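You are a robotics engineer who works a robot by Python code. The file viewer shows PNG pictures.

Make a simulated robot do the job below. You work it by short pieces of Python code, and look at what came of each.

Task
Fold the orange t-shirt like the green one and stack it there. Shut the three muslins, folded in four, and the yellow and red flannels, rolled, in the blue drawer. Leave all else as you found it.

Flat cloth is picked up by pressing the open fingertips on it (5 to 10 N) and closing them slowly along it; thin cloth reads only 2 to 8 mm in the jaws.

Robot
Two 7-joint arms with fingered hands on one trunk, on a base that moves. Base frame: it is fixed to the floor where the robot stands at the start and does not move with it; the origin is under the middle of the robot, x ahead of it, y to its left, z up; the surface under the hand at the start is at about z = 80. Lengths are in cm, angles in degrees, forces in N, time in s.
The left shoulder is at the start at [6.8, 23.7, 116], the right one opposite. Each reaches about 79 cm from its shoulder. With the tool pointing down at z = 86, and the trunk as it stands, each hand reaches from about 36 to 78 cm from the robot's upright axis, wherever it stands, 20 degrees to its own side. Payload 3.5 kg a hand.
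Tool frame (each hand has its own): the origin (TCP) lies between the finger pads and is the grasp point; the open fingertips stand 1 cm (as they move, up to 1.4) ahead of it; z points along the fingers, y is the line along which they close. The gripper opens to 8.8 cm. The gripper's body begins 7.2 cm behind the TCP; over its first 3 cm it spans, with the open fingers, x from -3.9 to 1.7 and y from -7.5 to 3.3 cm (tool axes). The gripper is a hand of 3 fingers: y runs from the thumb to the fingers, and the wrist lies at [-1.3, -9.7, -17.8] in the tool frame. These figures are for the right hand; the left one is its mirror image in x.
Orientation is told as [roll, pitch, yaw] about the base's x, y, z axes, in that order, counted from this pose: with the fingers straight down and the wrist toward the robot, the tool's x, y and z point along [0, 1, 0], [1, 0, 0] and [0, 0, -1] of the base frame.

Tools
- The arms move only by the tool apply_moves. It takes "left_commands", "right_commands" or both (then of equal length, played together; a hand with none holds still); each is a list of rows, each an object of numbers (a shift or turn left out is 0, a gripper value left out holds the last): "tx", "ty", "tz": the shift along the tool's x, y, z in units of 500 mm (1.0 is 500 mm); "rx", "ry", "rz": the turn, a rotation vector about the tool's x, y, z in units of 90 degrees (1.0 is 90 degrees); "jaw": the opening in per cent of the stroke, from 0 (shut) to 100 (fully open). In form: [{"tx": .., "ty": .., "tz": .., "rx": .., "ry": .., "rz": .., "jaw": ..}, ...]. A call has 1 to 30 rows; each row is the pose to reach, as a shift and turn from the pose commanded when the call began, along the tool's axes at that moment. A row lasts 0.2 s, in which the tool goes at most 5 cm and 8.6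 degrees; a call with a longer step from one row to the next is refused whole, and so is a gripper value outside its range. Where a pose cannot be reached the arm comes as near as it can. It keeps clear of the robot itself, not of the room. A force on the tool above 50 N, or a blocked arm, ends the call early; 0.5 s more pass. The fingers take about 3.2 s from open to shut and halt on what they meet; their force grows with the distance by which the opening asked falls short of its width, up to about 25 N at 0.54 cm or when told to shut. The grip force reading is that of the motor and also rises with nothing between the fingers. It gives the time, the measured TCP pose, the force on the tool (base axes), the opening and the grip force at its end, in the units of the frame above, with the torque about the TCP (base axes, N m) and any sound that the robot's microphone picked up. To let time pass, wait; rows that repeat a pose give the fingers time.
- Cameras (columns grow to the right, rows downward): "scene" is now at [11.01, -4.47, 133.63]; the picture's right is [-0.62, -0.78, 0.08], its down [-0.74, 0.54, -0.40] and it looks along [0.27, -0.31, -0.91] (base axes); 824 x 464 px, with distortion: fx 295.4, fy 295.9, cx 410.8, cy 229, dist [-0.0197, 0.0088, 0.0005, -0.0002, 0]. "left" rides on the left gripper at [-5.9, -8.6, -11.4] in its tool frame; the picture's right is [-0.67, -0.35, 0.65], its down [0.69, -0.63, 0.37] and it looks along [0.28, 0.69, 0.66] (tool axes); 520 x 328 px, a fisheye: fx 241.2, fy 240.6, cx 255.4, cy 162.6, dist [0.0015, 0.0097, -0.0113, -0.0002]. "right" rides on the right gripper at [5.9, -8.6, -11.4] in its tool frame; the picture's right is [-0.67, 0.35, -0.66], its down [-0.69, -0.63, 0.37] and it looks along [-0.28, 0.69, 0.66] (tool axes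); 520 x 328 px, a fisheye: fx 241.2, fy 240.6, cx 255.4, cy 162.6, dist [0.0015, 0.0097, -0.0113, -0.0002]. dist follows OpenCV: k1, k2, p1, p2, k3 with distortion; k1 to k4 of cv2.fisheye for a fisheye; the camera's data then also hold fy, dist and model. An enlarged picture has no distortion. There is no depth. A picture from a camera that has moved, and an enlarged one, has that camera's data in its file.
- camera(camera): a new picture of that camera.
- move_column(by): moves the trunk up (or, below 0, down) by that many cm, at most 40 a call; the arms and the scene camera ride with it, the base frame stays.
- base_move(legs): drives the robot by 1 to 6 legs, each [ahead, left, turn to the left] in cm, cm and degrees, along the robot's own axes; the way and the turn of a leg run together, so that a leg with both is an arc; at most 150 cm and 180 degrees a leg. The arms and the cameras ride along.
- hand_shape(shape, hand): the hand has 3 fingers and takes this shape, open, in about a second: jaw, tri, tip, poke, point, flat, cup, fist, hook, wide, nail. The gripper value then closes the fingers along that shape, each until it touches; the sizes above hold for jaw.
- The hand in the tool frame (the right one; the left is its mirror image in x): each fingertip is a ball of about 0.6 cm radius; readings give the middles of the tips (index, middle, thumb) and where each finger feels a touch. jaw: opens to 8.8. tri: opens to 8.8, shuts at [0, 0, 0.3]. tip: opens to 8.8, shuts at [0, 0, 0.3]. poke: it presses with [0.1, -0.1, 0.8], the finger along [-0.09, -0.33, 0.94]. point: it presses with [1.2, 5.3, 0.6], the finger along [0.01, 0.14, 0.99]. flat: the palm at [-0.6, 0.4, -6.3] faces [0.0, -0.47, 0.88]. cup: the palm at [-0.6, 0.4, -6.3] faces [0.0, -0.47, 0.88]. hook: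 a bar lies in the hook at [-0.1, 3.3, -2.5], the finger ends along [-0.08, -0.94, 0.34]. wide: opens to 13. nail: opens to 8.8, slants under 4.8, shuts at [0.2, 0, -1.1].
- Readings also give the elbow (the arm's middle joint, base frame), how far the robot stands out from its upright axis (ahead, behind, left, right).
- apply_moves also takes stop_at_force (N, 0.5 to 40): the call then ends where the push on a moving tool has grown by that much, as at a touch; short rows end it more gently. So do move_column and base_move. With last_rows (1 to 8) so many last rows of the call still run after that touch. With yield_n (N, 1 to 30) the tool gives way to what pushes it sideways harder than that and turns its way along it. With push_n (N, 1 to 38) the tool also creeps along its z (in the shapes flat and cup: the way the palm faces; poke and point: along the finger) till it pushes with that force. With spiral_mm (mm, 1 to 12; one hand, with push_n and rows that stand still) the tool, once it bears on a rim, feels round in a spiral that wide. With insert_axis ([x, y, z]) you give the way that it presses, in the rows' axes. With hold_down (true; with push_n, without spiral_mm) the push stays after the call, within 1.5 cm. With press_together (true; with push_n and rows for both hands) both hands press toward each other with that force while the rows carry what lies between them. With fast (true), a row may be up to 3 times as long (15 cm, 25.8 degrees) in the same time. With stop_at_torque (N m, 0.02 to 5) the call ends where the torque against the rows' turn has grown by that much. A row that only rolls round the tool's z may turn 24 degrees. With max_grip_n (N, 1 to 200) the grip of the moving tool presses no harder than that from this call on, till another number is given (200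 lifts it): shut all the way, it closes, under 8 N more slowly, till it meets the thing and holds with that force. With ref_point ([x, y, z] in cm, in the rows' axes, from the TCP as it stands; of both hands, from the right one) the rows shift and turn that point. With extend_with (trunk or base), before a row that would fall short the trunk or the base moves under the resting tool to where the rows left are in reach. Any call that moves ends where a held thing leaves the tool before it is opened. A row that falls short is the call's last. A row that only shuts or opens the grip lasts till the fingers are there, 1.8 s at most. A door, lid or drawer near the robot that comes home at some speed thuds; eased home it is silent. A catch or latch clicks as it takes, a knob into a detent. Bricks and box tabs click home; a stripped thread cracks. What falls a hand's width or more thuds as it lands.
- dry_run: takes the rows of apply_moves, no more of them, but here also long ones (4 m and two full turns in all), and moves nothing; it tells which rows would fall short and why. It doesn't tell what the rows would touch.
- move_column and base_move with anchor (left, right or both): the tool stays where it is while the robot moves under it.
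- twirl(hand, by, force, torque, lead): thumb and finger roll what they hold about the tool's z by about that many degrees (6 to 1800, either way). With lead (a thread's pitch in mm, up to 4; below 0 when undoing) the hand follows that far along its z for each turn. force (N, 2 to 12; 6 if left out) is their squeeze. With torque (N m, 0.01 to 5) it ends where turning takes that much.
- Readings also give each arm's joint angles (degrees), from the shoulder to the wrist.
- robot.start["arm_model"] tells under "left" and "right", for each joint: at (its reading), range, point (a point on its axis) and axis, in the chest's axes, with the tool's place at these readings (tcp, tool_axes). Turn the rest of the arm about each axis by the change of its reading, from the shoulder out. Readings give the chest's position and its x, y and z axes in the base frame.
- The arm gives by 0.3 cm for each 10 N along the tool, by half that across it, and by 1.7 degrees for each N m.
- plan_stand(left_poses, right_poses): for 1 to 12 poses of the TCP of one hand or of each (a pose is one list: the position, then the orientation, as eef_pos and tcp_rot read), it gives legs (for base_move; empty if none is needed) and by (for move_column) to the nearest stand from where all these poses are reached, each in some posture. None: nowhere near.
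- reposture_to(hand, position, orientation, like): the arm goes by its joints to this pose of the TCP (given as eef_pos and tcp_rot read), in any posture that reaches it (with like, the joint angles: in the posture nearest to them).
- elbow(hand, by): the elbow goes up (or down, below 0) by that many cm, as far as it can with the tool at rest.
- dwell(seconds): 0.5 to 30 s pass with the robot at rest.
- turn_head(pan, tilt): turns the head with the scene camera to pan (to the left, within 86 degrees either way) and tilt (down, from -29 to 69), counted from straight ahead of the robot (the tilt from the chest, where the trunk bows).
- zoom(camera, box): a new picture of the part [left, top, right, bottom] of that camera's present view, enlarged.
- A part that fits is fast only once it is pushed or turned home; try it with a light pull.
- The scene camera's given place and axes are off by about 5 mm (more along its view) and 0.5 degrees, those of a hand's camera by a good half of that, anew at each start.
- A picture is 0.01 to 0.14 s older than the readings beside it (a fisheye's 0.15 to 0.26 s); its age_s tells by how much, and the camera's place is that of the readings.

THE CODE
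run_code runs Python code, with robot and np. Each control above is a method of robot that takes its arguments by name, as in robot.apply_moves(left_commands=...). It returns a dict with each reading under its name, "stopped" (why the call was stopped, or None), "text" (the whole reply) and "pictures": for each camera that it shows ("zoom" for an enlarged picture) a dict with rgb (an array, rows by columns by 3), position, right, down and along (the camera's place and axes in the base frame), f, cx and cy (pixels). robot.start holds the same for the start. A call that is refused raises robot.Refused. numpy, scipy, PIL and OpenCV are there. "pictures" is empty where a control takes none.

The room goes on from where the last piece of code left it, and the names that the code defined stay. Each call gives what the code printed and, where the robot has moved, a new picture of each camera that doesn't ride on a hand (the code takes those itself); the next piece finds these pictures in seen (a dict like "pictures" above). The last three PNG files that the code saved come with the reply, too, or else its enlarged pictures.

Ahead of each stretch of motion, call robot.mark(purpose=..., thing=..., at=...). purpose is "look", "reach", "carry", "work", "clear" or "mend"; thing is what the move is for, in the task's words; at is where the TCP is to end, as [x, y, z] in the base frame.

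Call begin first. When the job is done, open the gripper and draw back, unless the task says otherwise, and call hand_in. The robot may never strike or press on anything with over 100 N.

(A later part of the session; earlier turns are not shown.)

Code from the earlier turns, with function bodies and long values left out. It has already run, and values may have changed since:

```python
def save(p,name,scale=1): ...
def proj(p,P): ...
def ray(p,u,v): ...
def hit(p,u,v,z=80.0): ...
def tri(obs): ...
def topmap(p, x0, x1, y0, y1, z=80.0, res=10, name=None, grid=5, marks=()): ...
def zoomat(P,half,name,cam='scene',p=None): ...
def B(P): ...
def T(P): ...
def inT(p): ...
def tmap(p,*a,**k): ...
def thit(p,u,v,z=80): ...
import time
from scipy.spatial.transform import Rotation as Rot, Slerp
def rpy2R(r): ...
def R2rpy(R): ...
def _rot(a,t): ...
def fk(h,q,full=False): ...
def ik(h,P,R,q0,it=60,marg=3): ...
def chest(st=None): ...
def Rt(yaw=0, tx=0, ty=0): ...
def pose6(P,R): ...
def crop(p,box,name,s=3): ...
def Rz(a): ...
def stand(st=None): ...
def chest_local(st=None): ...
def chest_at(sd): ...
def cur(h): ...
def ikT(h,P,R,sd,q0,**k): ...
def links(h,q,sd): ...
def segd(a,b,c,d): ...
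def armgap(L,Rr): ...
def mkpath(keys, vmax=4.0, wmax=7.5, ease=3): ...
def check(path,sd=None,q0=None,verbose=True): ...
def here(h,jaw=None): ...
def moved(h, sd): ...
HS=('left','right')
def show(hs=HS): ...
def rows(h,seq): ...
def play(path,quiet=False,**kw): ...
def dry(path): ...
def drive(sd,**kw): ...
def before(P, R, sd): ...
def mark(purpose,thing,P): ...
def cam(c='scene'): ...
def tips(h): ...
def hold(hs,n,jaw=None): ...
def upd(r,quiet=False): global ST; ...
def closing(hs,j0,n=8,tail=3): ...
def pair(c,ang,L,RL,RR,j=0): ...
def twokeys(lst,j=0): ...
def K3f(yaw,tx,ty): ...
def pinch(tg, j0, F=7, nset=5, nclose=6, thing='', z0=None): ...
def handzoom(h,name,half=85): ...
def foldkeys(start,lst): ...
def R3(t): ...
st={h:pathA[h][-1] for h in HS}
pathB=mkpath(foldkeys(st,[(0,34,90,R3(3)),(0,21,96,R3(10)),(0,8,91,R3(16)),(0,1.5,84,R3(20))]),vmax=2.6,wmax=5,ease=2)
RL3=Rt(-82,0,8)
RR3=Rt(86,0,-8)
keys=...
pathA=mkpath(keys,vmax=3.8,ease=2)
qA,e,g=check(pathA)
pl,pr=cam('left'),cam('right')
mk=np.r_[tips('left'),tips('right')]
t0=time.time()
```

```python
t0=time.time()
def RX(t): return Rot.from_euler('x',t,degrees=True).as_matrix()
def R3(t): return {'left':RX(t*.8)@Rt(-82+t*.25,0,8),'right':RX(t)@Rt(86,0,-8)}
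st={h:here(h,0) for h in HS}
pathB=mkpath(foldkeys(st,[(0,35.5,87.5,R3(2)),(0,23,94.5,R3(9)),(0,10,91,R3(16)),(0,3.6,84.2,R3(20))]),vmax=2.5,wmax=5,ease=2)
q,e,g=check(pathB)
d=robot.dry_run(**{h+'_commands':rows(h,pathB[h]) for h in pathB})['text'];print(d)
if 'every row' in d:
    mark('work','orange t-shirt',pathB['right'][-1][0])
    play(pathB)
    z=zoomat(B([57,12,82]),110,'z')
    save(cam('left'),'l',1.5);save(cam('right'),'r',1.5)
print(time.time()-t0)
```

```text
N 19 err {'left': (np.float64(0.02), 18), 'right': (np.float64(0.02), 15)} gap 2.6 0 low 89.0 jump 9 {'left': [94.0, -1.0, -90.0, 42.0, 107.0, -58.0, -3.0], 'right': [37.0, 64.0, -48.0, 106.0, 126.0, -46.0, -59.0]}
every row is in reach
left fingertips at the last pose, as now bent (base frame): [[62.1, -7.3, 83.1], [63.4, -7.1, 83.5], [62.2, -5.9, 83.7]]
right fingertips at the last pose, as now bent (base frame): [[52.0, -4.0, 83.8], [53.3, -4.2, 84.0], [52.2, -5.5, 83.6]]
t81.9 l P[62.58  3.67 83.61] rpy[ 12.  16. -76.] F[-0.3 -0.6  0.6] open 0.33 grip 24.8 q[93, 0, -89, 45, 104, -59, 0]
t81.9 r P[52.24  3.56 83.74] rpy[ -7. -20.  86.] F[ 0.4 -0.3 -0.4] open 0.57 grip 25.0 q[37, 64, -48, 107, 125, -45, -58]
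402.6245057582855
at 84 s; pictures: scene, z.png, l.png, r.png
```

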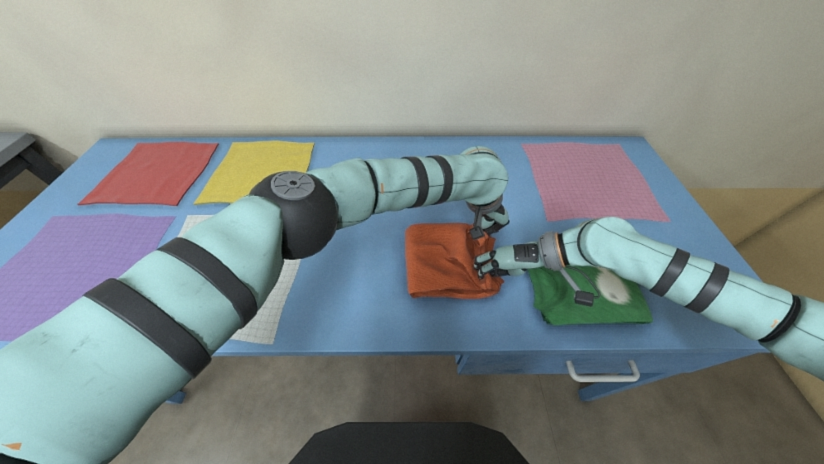

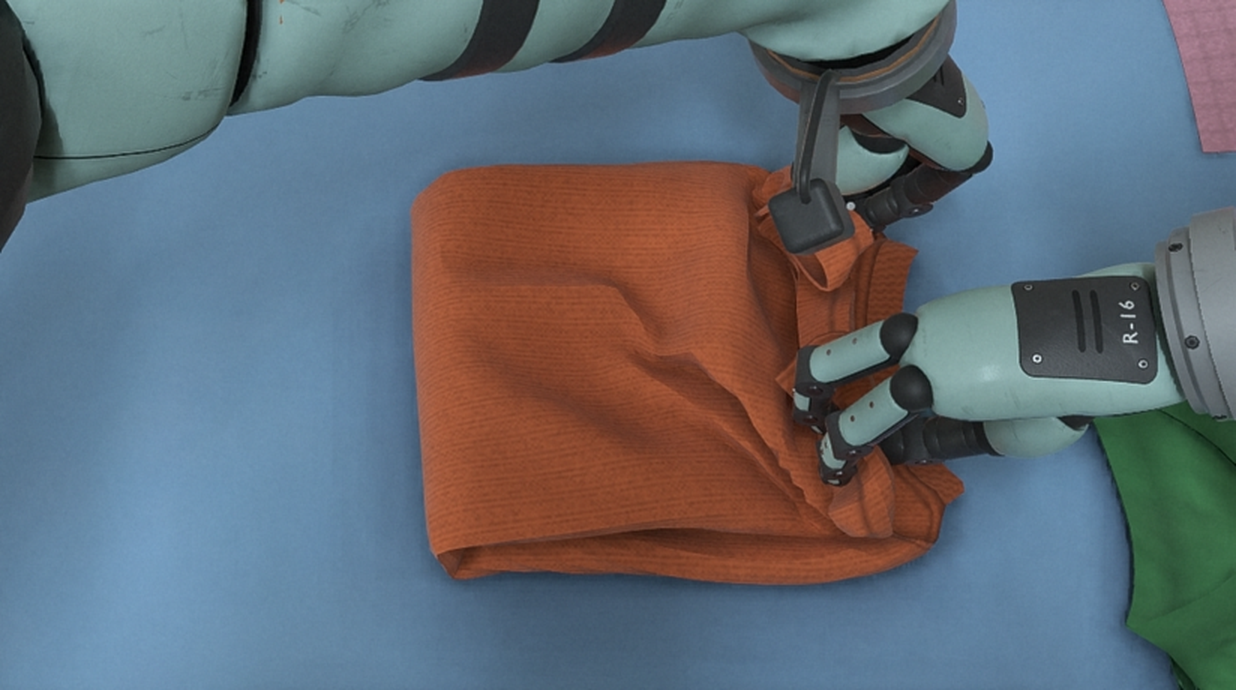

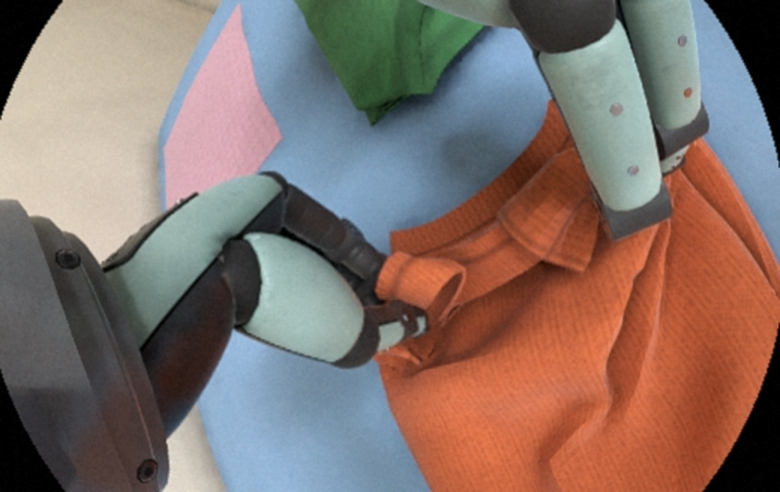

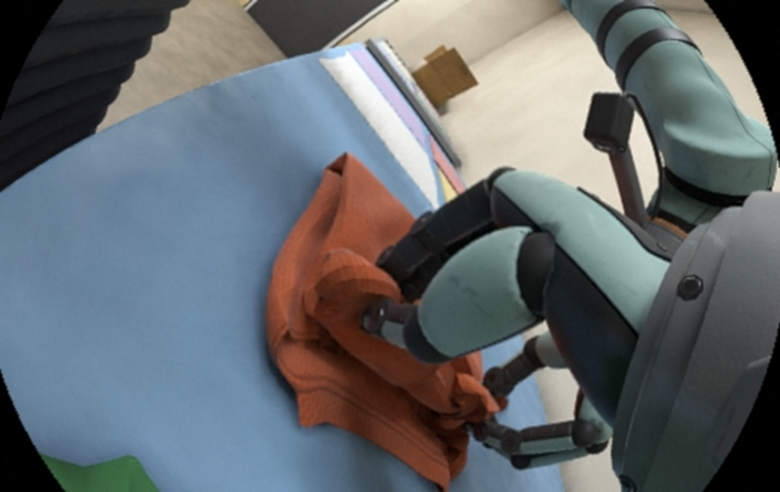

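```python
z=zoomat(B([55,0,82]),170,None)
tmap(z,40,72,-30,28,z=81.8,res=22,name='m1',marks=np.r_[tips('left'),tips('right')])
```

```text
at 88 s; pictures: m1.png
```

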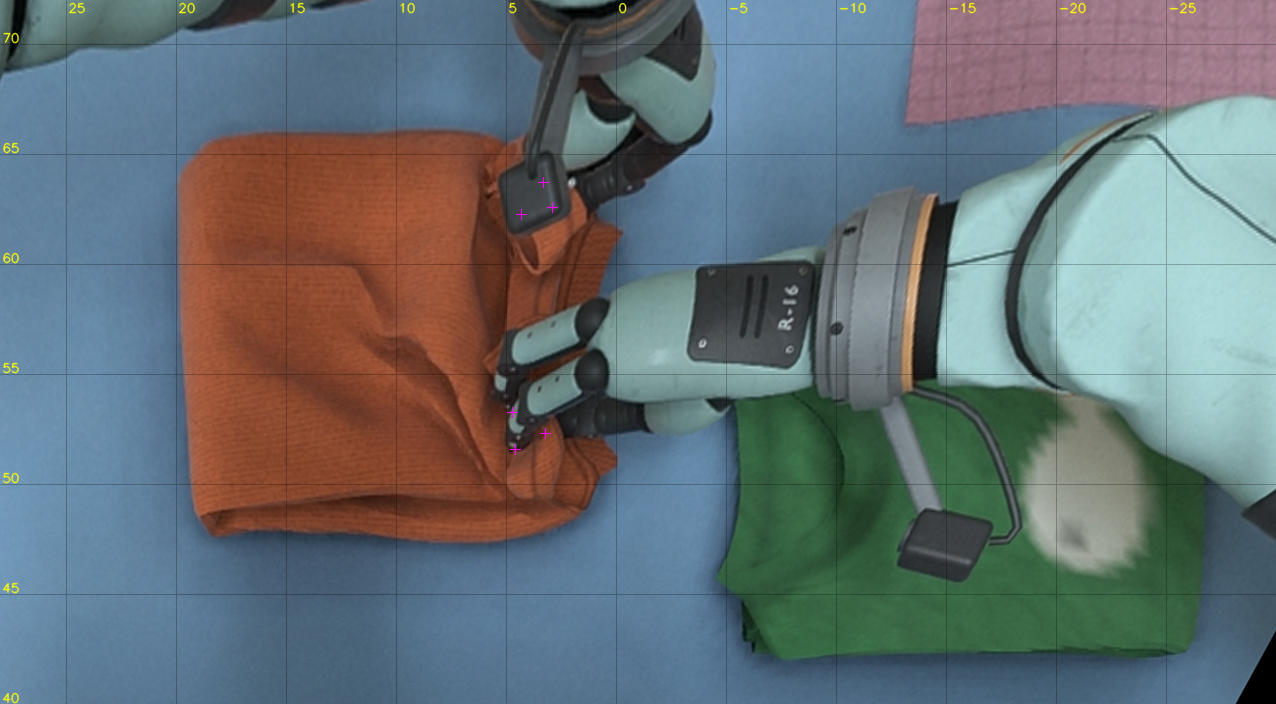

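```python
t0=time.time()
st={h:here(h,0) for h in HS}
def off(h,d,j,R=None): 
    P,R0_,_=st[h];return (P+np.array(d,float),R0_ if R is None else R,j)
path={h:[off(h,[0,-0.8,-0.1],0),off(h,[0,-0.8,-0.1],2.4),off(h,[0,-2,-0.1],2.4),off(h,[0,-3.5,-0.2],2.4),off(h,[0,-5,0],2.4),off(h,[0,-5.8,1.2],2.6),off(h,[0,-5.5,3.5],3),off(h,[0,-4,5.5],3.4),off(h,[0,-2.5,6.3],3.8)] for h in HS}
q,e,g=check(path)
d=robot.dry_run(**{h+'_commands':rows(h,path[h]) for h in path})['text'];print(d)
if 'every row' in d:
    mark('clear','orange t-shirt',path['right'][-1][0])
    play(path)
    z=zoomat(B([57,12,82]),110,'z')
    save(cam('left'),'l',1.5);save(cam('right'),'r',1.5)
print(time.time()-t0)
```

```text
N 9 err {'left': (np.float64(0.94), 5), 'right': (np.float64(0.0), 8)} gap 2.3 5 low 88.3 jump 21 {'left': [100.0, -3.0, -86.0, 40.0, 111.0, -65.0, -1.0], 'right': [38.0, 72.0, -43.0, 111.0, 133.0, -49.0, -55.0]}
left hand would fall short: row 4, 5, 6, 7 (row 4: the arm would meet the robot's body; short by 0.5 cm and 0.0 degrees; another posture of the arm reaches the last pose; with extend_with the robot looks for a place from which the rows are in reach)
left fingertips at the last pose, as now bent (base frame): [[61.7, -9.8, 89.3], [63.0, -9.6, 89.8], [61.7, -8.4, 89.9]]
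right fingertips at the last pose, as now bent (base frame): [[51.5, -6.5, 90.1], [53.0, -6.7, 90.2], [51.9, -7.9, 90.0]]
66.68784832954407
at 92 s; pictures: scene
```

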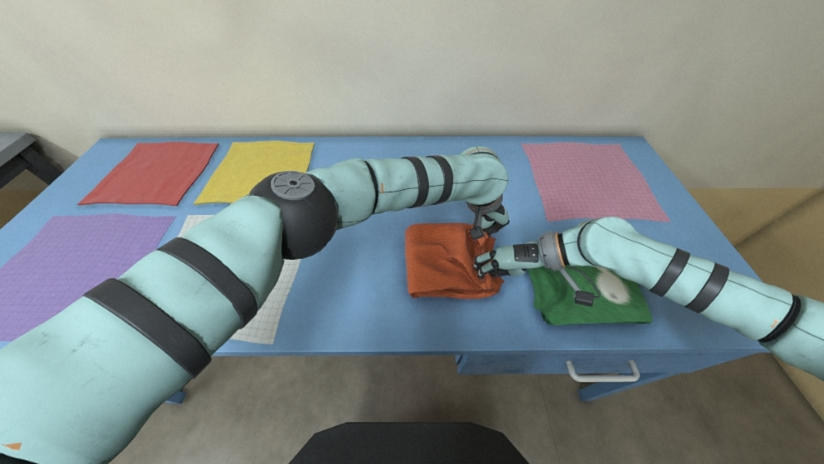

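```python
t0=time.time()
D=[([0,-0.8,-0.1],0),([0,-0.8,-0.1],2.4),([0,-2,-0.1],2.4),([0,-3.5,-0.2],2.4),([0,-5,0],2.4),([0,-5.8,1.2],2.6),([0,-5.5,3.5],3),([0,-4,5.5],3.4),([0,-2.5,6.3],3.8)]
TL=[0,0,-4,-9,-14,-16,-16,-16,-16];TR=[0,0,-1,-3,-5,-8,-11,-13,-15]
path={'left':[off('left',d,j,RX(t)@st['left'][1]) for (d,j),t in zip(D,TL)],'right':[off('right',d,j,RX(t)@st['right'][1]) for (d,j),t in zip(D,TR)]}
q,e,g=check(path)
d=robot.dry_run(**{h+'_commands':rows(h,path[h]) for h in path})['text'];print(d)
if 'every row' in d:
    mark('clear','orange t-shirt',path['right'][-1][0])
    play(path)
    z=zoomat(B([57,12,82]),110,'z')
    save(cam('left'),'l',1.5);save(cam('right'),'r',1.5)
print(time.time()-t0)
```

```text
N 9 err {'left': (np.float64(0.02), 5), 'right': (np.float64(0.01), 7)} gap 2.6 0 low 88.4 jump 8 {'left': [94.0, 10.0, -84.0, 58.0, 102.0, -47.0, 0.0], 'right': [51.0, 74.0, -53.0, 116.0, 115.0, -53.0, -33.0]}
every row is in reach
left fingertips at the last pose, as now bent (base frame): [[61.7, -10.0, 89.6], [63.0, -9.6, 89.9], [61.7, -8.5, 89.7]]
right fingertips at the last pose, as now bent (base frame): [[51.5, -6.5, 89.8], [53.0, -6.7, 89.9], [51.9, -7.9, 90.1]]
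t98.6 l P[62.54  1.27 89.95] rpy[  8.   0. -77.] F[ 0.9 -0.3 -1.4] open 3.73 grip 0.0 q[95, 11, -85, 60, 102, -47, 2]
t98.6 r P[52.25  1.05 90.11] rpy[-8. -5. 86.] F[-0.1 -0.9 -0.9] open 3.65 grip 0.1 q[52, 74, -53, 117, 114, -53, -32]
141.40910506248474
at 99 s; pictures: scene, z.png, l.png, r.png
```

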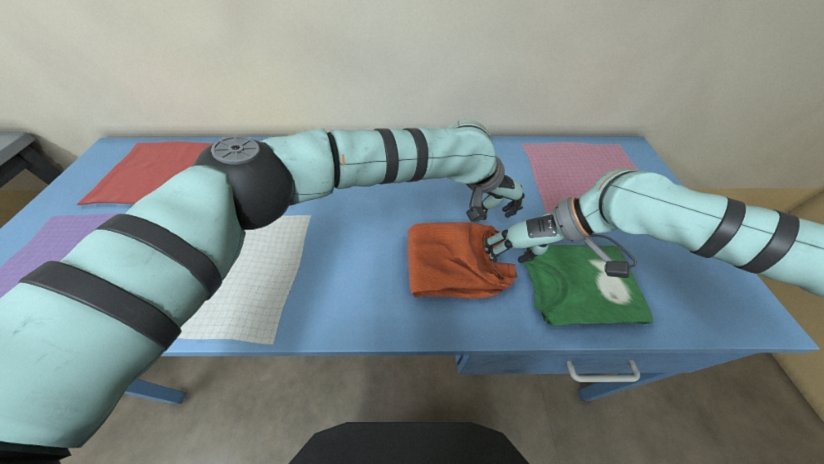

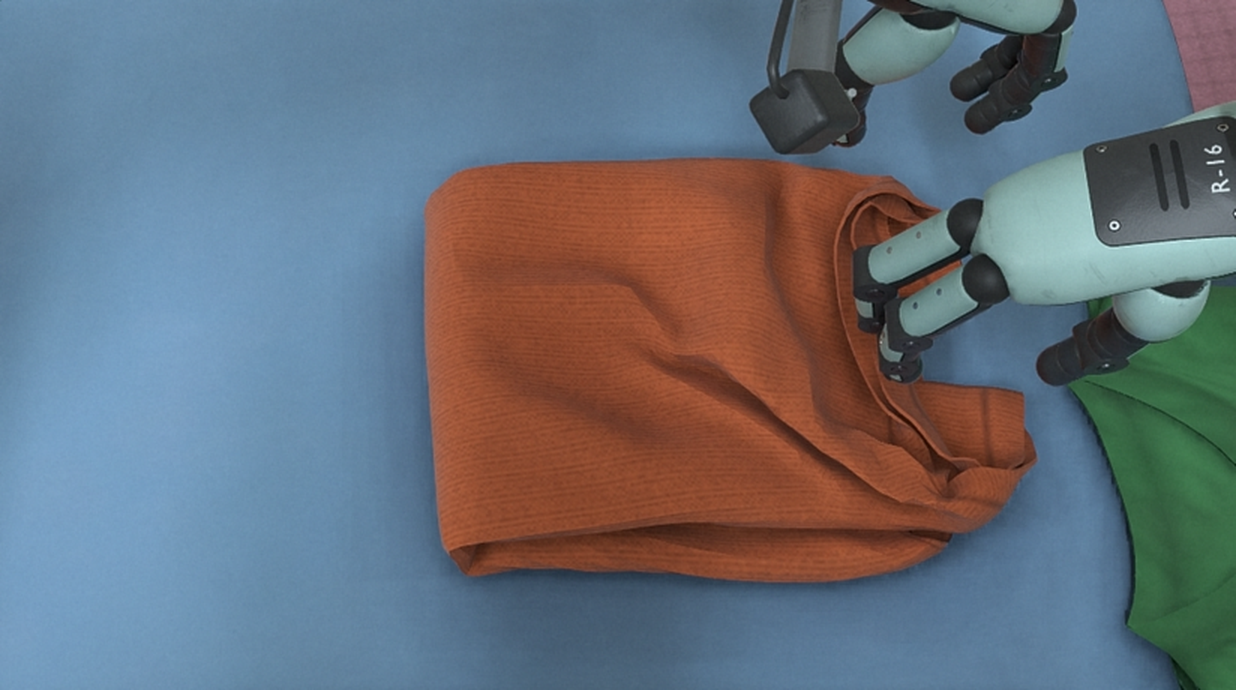

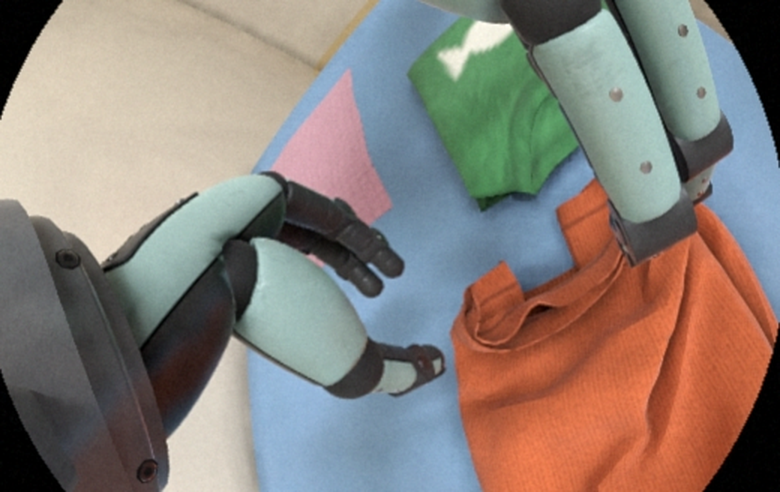

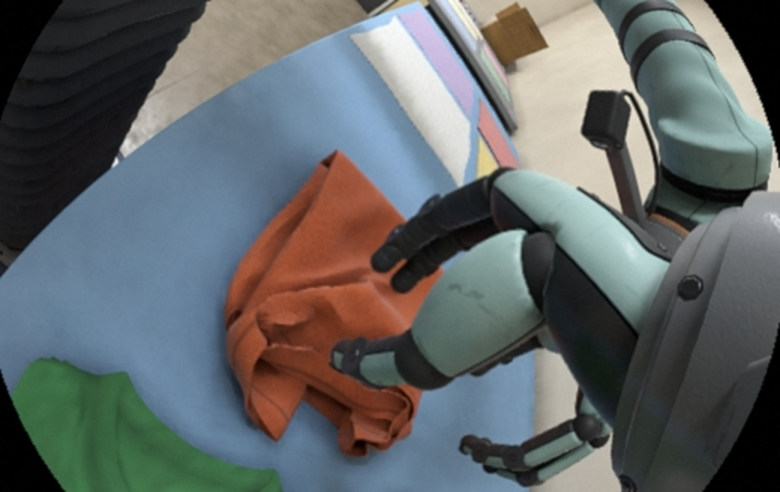

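```python
t0=time.time()
RL4=Rt(-85,0,6);RR4=Rt(87,0,-6)
keys={'left':[here('left',3.4),([63,11,89.5],Rt(-82,0,7),3.0),([63.3,17.6,85.5],RL4,2.9)],
      'right':[here('right',3.4),([52.1,11,89.5],Rt(87,-1,-7),3.0),([52,17.2,85.5],RR4,2.9)]}
pathA=mkpath(keys,vmax=3.5,ease=2);qA,e,g=check(pathA)
mark('reach','orange t-shirt',[52,17.2,85.5])
play(pathA)
pl,pr=cam('left'),cam('right')
mk=np.r_[tips('left'),tips('right')]
tmap(pl,44,70,6,28,z=81.5,res=32,name='m1',grid=2,marks=mk)
tmap(pr,44,70,6,28,z=81.5,res=32,name='m2',grid=2,marks=mk)
save(pl,'l',1.5)
print(time.time()-t0)
```

```text
N 7 err {'left': (np.float64(0.01), 5), 'right': (np.float64(0.0), 1)} gap 2.7 0 low 93.9 jump 8 {'left': [81.0, 34.0, -80.0, 77.0, 111.0, -48.0, -23.0], 'right': [65.0, 45.0, -67.0, 108.0, 88.0, -59.0, -1.0]}
t100.9 l P[63.34 17.52 85.44] rpy[  6.  -0. -85.] F[ 1.7 -0.  -0.2] open 3.02 grip 0.1 q[81, 35, -80, 77, 111, -48, -23]
t100.9 r P[51.9  17.22 85.55] rpy[-6. -0. 87.] F[ 1.5 -0.6 -0.2] open 2.83 grip 0.2 q[64, 45, -67, 109, 88, -59, 0]
6.85296368598938
at 101 s; pictures: scene, m1.png, m2.png, l.png
```

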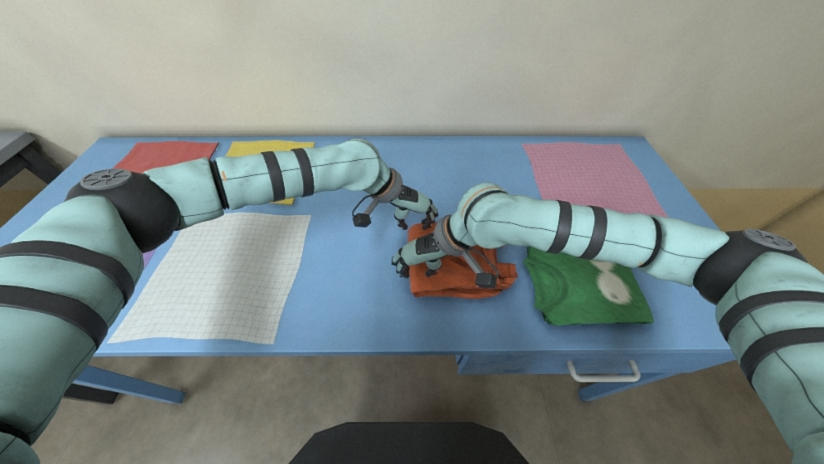

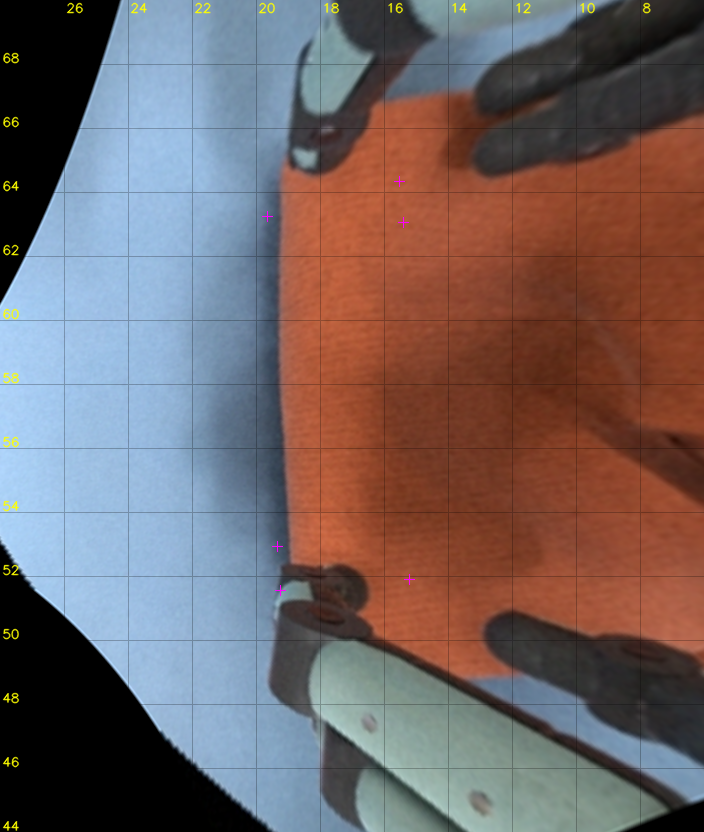

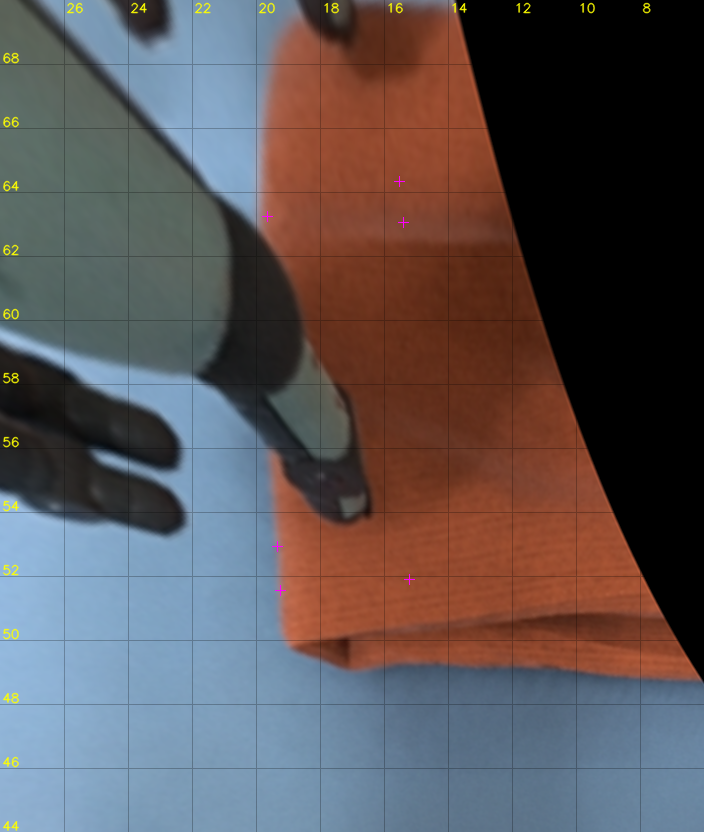

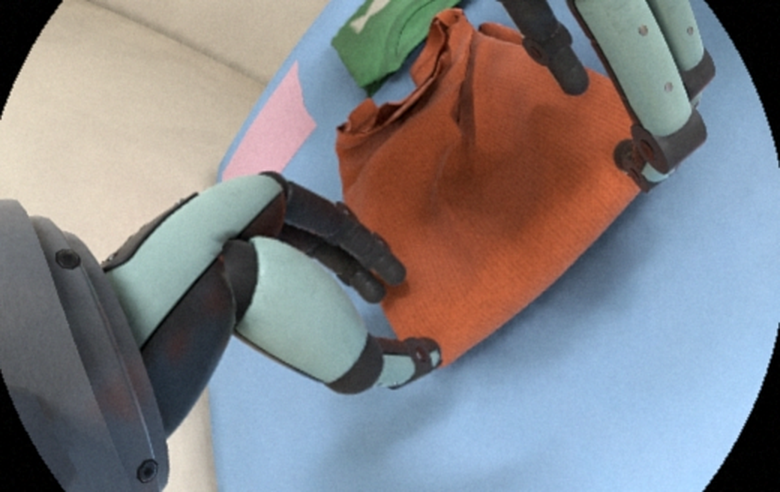

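```python
t0=time.time()
pinch({'left':([63.6,17.8,81.7],RL4),'right':([52.3,17.45,81.7],RR4)},2.9,F=7,nset=4,nclose=6,thing='orange t-shirt')
handzoom('left','l',110);handzoom('right','r',110)
print(time.time()-t0)
```

```text
t106.1 l P[63.61 17.71 81.75] rpy[  6.  -0. -85.] F[1.8 0.7 4.8] open 0.57 grip 25.3 q[77, 32, -79, 72, 109, -46, -28]
t106.1 r P[52.34 17.46 81.49] rpy[-6.  0. 87.] F[ 0.8 -1.1  7.3] open 0.85 grip 25.1 q[61, 42, -68, 104, 84, -56, -5]
left [[63.17, 16.99, 81.43], [64.56, 17.16, 81.68], [63.65, 18.44, 81.6]]
right [[51.9, 18.31, 81.1], [53.3, 18.38, 81.31], [52.34, 16.83, 81.55]]
179.66414189338684
at 107 s; pictures: scene, l.png, r.png
```

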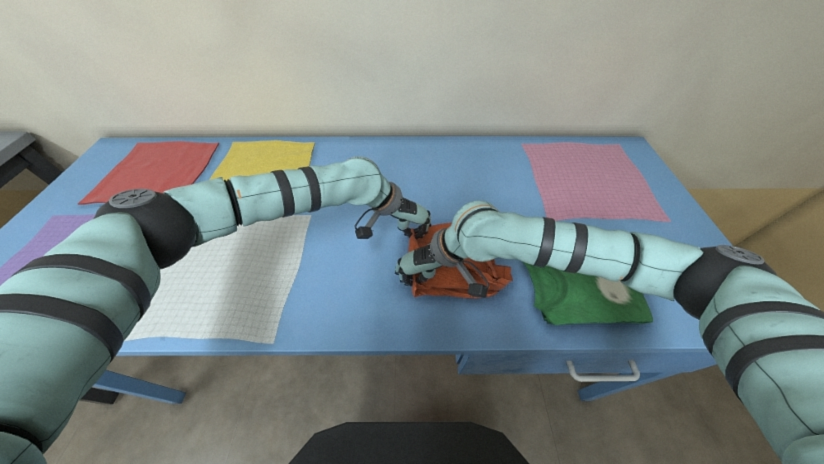

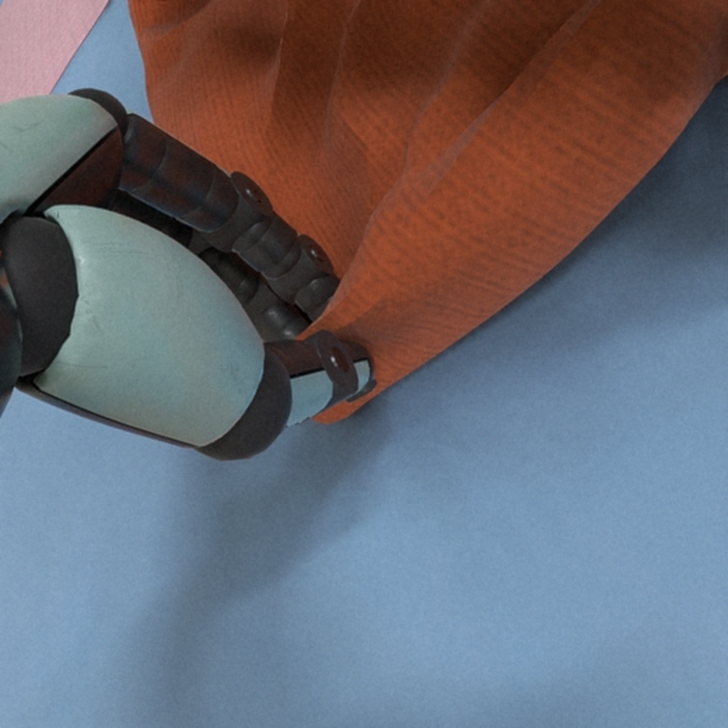

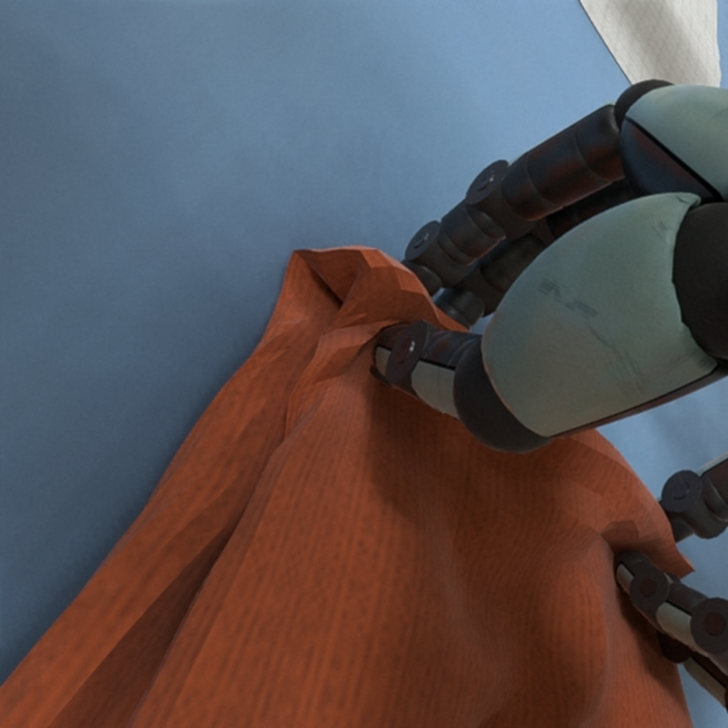

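```python
t0=time.time()
st={h:here(h,0) for h in HS}
def R4(t,f=0): return {'left':RX(t)@Rt(-85,0,6+f),'right':RX(t)@Rt(87,0,-6-f)}
pathB=mkpath(foldkeys(st,[(-.3,17,88,R4(0)),(-1.2,17.5,99,R4(0,2)),(-2.3,21,109,R4(0,4))]),vmax=2.6,wmax=5,ease=2)
q,e,g=check(pathB)
d=robot.dry_run(**{h+'_commands':rows(h,pathB[h]) for h in pathB})['text'];print(d)
if 'every row' in d:
    mark('carry','orange t-shirt',pathB['right'][-1][0])
    play(pathB)
    z=zoomat(B([55,20,96]),170,'z')
    save(cam('left'),'l',1.5);save(cam('right'),'r',1.5)
print(time.time()-t0)
```

```text
N 12 err {'left': (np.float64(0.01), 0), 'right': (np.float64(0.0), 7)} gap 3.5 11 low 91.2 jump 4 {'left': [102.0, 52.0, -73.0, 92.0, 127.0, -66.0, -9.0], 'right': [95.0, 49.0, -60.0, 115.0, 114.0, -74.0, 19.0]}
every row is in reach
left fingertips at the last pose, as now bent (base frame): [[63.4, 10.3, 108.4], [64.9, 10.1, 108.7], [64.0, 11.4, 108.5]]
right fingertips at the last pose, as now bent (base frame): [[52.6, 13.5, 108.3], [54.0, 13.3, 108.6], [52.8, 11.9, 108.7]]
t114.0 l P[ 61.39  21.04 108.79] rpy[ 10.   0. -85.] F[ 1.4  1.1 -1. ] open 0.3 grip 24.9 q[102, 52, -74, 93, 127, -66, -8]
t114.0 r P[ 50.19  20.98 108.7 ] rpy[-10.   0.  87.] F[-1.8 -0.6 -0.8] open 0.72 grip 25.1 q[95, 49, -60, 116, 113, -74, 20]
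212.54570960998535
at 116 s; pictures: scene, z.png, l.png, r.png
```

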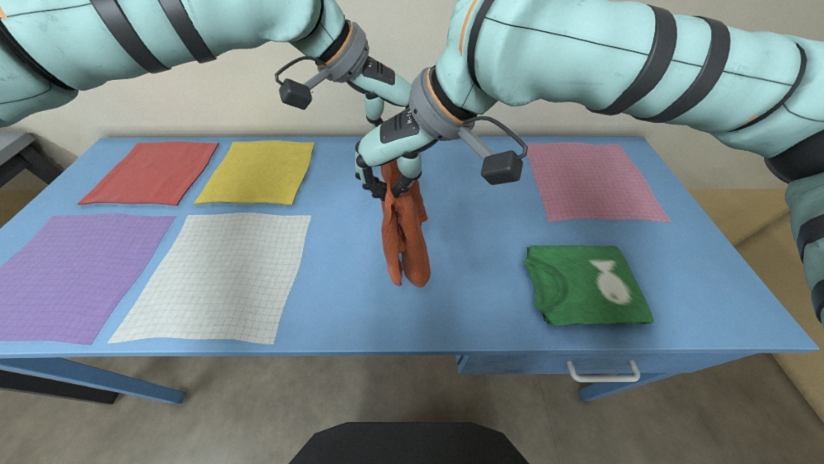

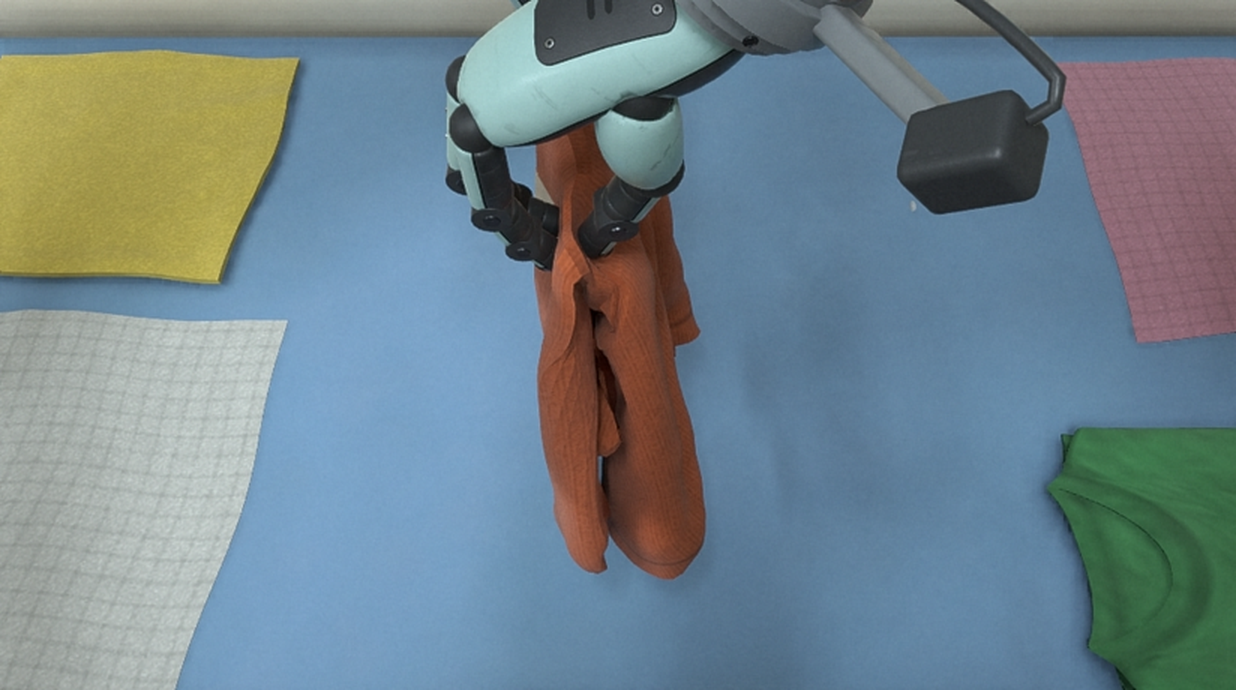

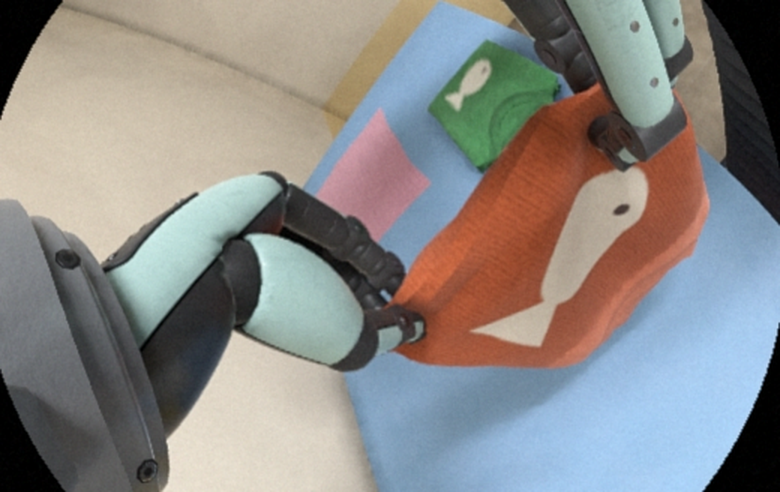

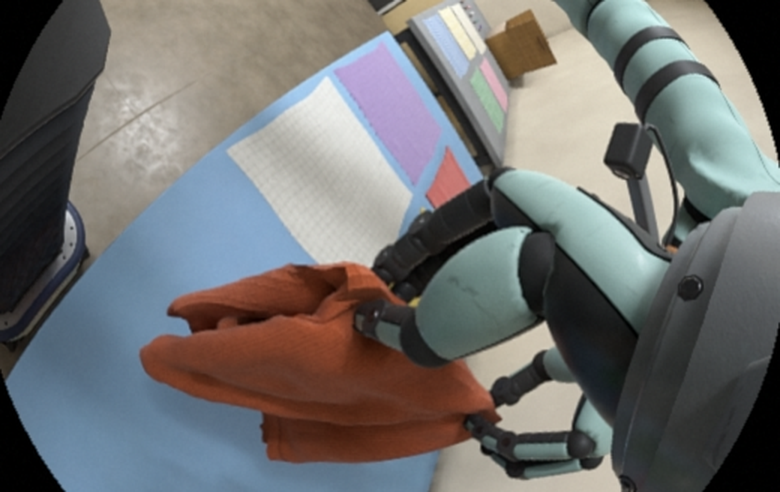

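```python
t0=time.time()
show()
pr=cam('right')
print('hem near',T(tri([(z,672/1.5,577/1.5),(pr,143/1.5,365/1.5)])),'collar near',T(tri([(z,598/1.5,573/1.5),(pr,169/1.5,312/1.5)])),'hem far',T(tri([(z,698/1.5,335/1.5),(pr,270/1.5,460/1.5)])))
mark('carry','orange t-shirt',[46,-4,108.8])
drive(np.array([5.6,-5.5,0]));show()
p=cam();tmap(p,38,70,-35,5,z=81.8,res=22,name='m1')
save(cam('right'),'r',1.5)
print(time.time()-t0)
```

```text
t114.0 l P[ 61.39  21.04 108.79] rpy[ 10.   0. -85.] F[ 1.4  1.1 -1. ] open 0.3 grip 24.9 q[102, 52, -74, 93, 127, -66, -8]
t114.0 r P[ 50.19  20.98 108.7 ] rpy[-10.   0.  87.] F[-1.8 -0.6 -0.8] open 0.72 grip 25.1 q[95, 49, -60, 116, 113, -74, 20]
hem near [49.4220933  16.9271948  82.41755355] collar near [47.4237652  21.14967366 87.45012681] hem far [66.58275306 15.3954064  82.75623276]
stand [ 5.61 -5.47  0.3 ] [55.0, 25.0, 42.0, 42.0]
t118.6 l P[ 57.68  -2.8  108.73] rpy[ 10.   0. -84.] F[0.9 1.6 0. ] open 0.3 grip 24.9 q[102, 52, -74, 94, 127, -66, -8]
t118.6 r P[ 46.5   -3.04 108.73] rpy[-10.  -0.  88.] F[-1.2 -1.1 -2.2] open 0.72 grip 25.4 q[95, 49, -60, 115, 113, -74, 20]
52.624725341796875
at 120 s; pictures: scene, m1.png, r.png
```

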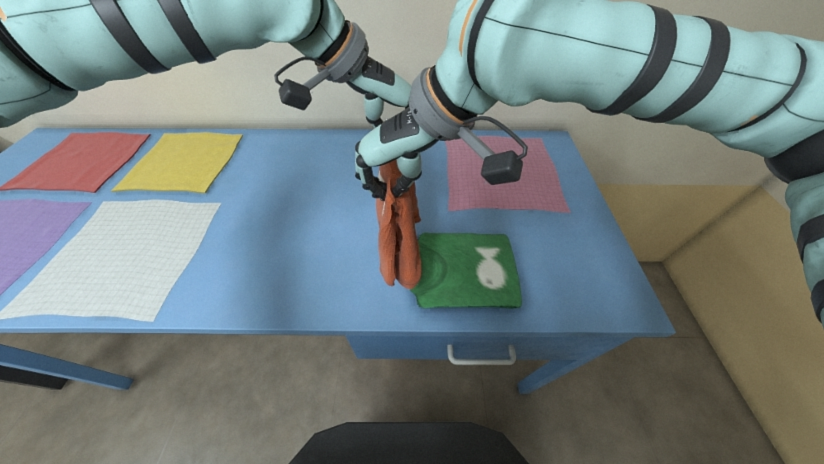

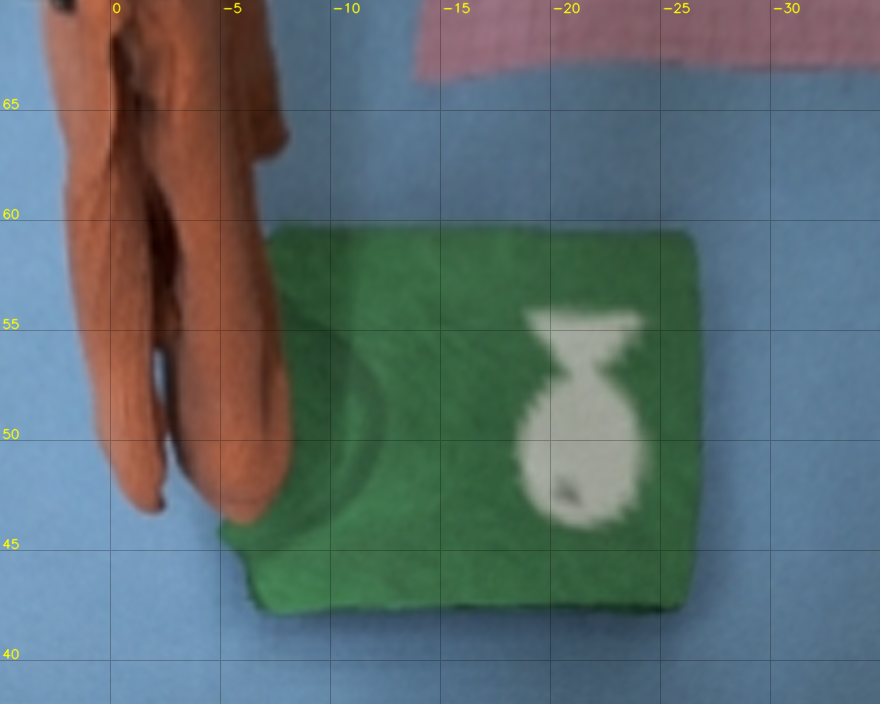

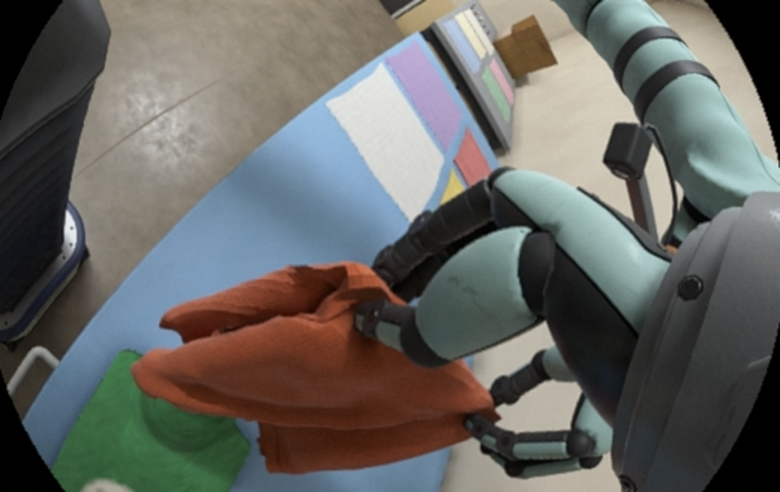

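```python
t0=time.time()
st={h:here(h,0) for h in HS}
pathB=mkpath(foldkeys(st,[(-.3,-3.2,106.5,R4(0,4)),(-.4,-6.5,103.5,R4(3,4)),(-.4,-11.5,99,R4(7,3))]),vmax=2.0,wmax=5,ease=2)
q,e,g=check(pathB)
st2={h:pathB[h][-1] for h in HS}
def R5(t,f=0): return {'left':RX(t*.85)@Rt(-85+t*.15,0,6+f),'right':RX(t)@Rt(87,0,-6-f)}
pathC=mkpath(foldkeys(st2,[(0,-18,92.5,R5(14,2)),(0,-22.8,87.5,R5(20,1)),(0,-24.6,85,R5(24,0))]),vmax=2.0,wmax=5,ease=2)
check(pathC,q0=q)
d=robot.dry_run(**{h+'_commands':rows(h,pathB[h]+pathC[h]) for h in HS})['text'];print(d)
if 'every row' in d:
    mark('carry','orange t-shirt',pathC['right'][-1][0])
    play(pathB)
    z=zoomat(B([50,-10,88]),130,'z')
    save(cam('left'),'l',1.5);save(cam('right'),'r',1.5)
print(time.time()-t0)
```

```text
N 8 err {'left': (np.float64(0.02), 0), 'right': (np.float64(0.01), 6)} gap 3.4 1 low 106.0 jump 4 {'left': [101.0, 33.0, -82.0, 83.0, 115.0, -61.0, -2.0], 'right': [69.0, 64.0, -56.0, 126.0, 103.0, -58.0, 1.0]}
N 11 err {'left': (np.float64(0.5), 10), 'right': (np.float64(0.02), 5)} gap 3.3 10 low 89.2 jump 19 {'left': [97.0, -20.0, -85.0, 11.0, 117.0, -68.0, -18.0], 'right': [26.0, 69.0, -38.0, 107.0, 140.0, -52.0, -68.0]}
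left hand would fall short: row 18, 19 (row 18: the arm would meet the robot's body; short by 0.6 cm and 1.0 degrees; no clear posture reaches the last pose from here; it does with the base 0.0 cm ahead and -10.0 to the left; it does with the tool turned by [-21.0, -19.0, -11.0] degrees about the base axes; with extend_with the robot looks for a place from which the rows are in reach)
left fingertips at the last pose, as now bent (base frame): [[52.0, -34.0, 84.5], [53.4, -34.1, 84.7], [52.6, -32.9, 85.0]]
right fingertips at the last pose, as now bent (base frame): [[41.2, -30.8, 85.0], [42.6, -31.1, 85.2], [41.4, -32.3, 84.7]]
30.311378240585327
at 122 s; pictures: scene
```

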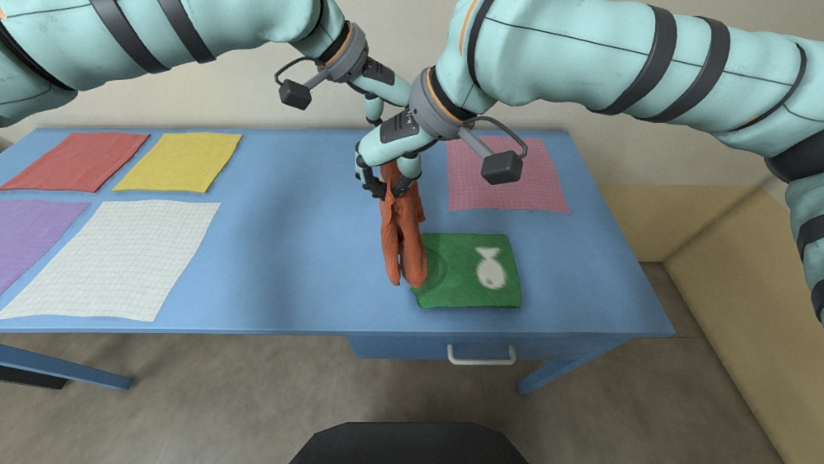

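```python
t0=time.time()
def R5(t,f=0): return {'left':RX(t*.55)@Rt(-85+t*.25,0,6+f),'right':RX(t*.9)@Rt(87,0,-6-f)}
pathB=mkpath(foldkeys(st,[(-.3,-3.2,106.5,R5(0,4)),(-.4,-6.5,103.5,R5(3,4)),(-.4,-11.5,99,R5(7,3))]),vmax=2.0,wmax=5,ease=2)
q,e,g=check(pathB)
st2={h:pathB[h][-1] for h in HS}
pathC=mkpath(foldkeys(st2,[(0,-18,92.5,R5(14,2)),(0,-22.8,87.5,R5(20,2)),(0,-24.6,85,R5(24,2))]),vmax=2.0,wmax=5,ease=2)
check(pathC,q0=q)
d=robot.dry_run(**{h+'_commands':rows(h,pathB[h]+pathC[h]) for h in HS})['text'];print(d)
if 'every row' in d:
    mark('carry','orange t-shirt',pathC['right'][-1][0])
    play(pathB)
    z=zoomat(B([50,-10,88]),130,'z')
    save(cam('left'),'l',1.5);save(cam('right'),'r',1.5)
print(time.time()-t0)
```

```text
N 8 err {'left': (np.float64(0.02), 0), 'right': (np.float64(0.01), 6)} gap 3.4 1 low 106.1 jump 4 {'left': [100.0, 34.0, -81.0, 85.0, 112.0, -57.0, -0.0], 'right': [70.0, 64.0, -56.0, 126.0, 103.0, -59.0, 2.0]}
N 11 err {'left': (np.float64(0.02), 8), 'right': (np.float64(0.01), 6)} gap 3.4 0 low 89.4 jump 8 {'left': [95.0, -7.0, -87.0, 37.0, 108.0, -58.0, -6.0], 'right': [27.0, 70.0, -40.0, 110.0, 135.0, -49.0, -67.0]}
every row is in reach
left fingertips at the last pose, as now bent (base frame): [[52.0, -34.1, 84.5], [53.5, -34.1, 84.8], [52.5, -32.9, 84.9]]
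right fingertips at the last pose, as now bent (base frame): [[41.2, -30.8, 85.0], [42.6, -31.1, 85.2], [41.4, -32.3, 84.7]]
t124.3 l P[ 57.27 -11.53  98.98] rpy[  9.   4. -83.] F[2.5 1.  0.4] open 0.3 grip 25.3 q[99, 35, -80, 86, 111, -58, 1]
t124.3 r P[ 46.06 -11.53  98.95] rpy[-9. -6. 87.] F[-0.4  0.1 -1.5] open 0.68 grip 24.9 q[71, 64, -57, 127, 103, -59, 4]
43.67232012748718
at 124 s; pictures: scene, z.png, l.png, r.png
```

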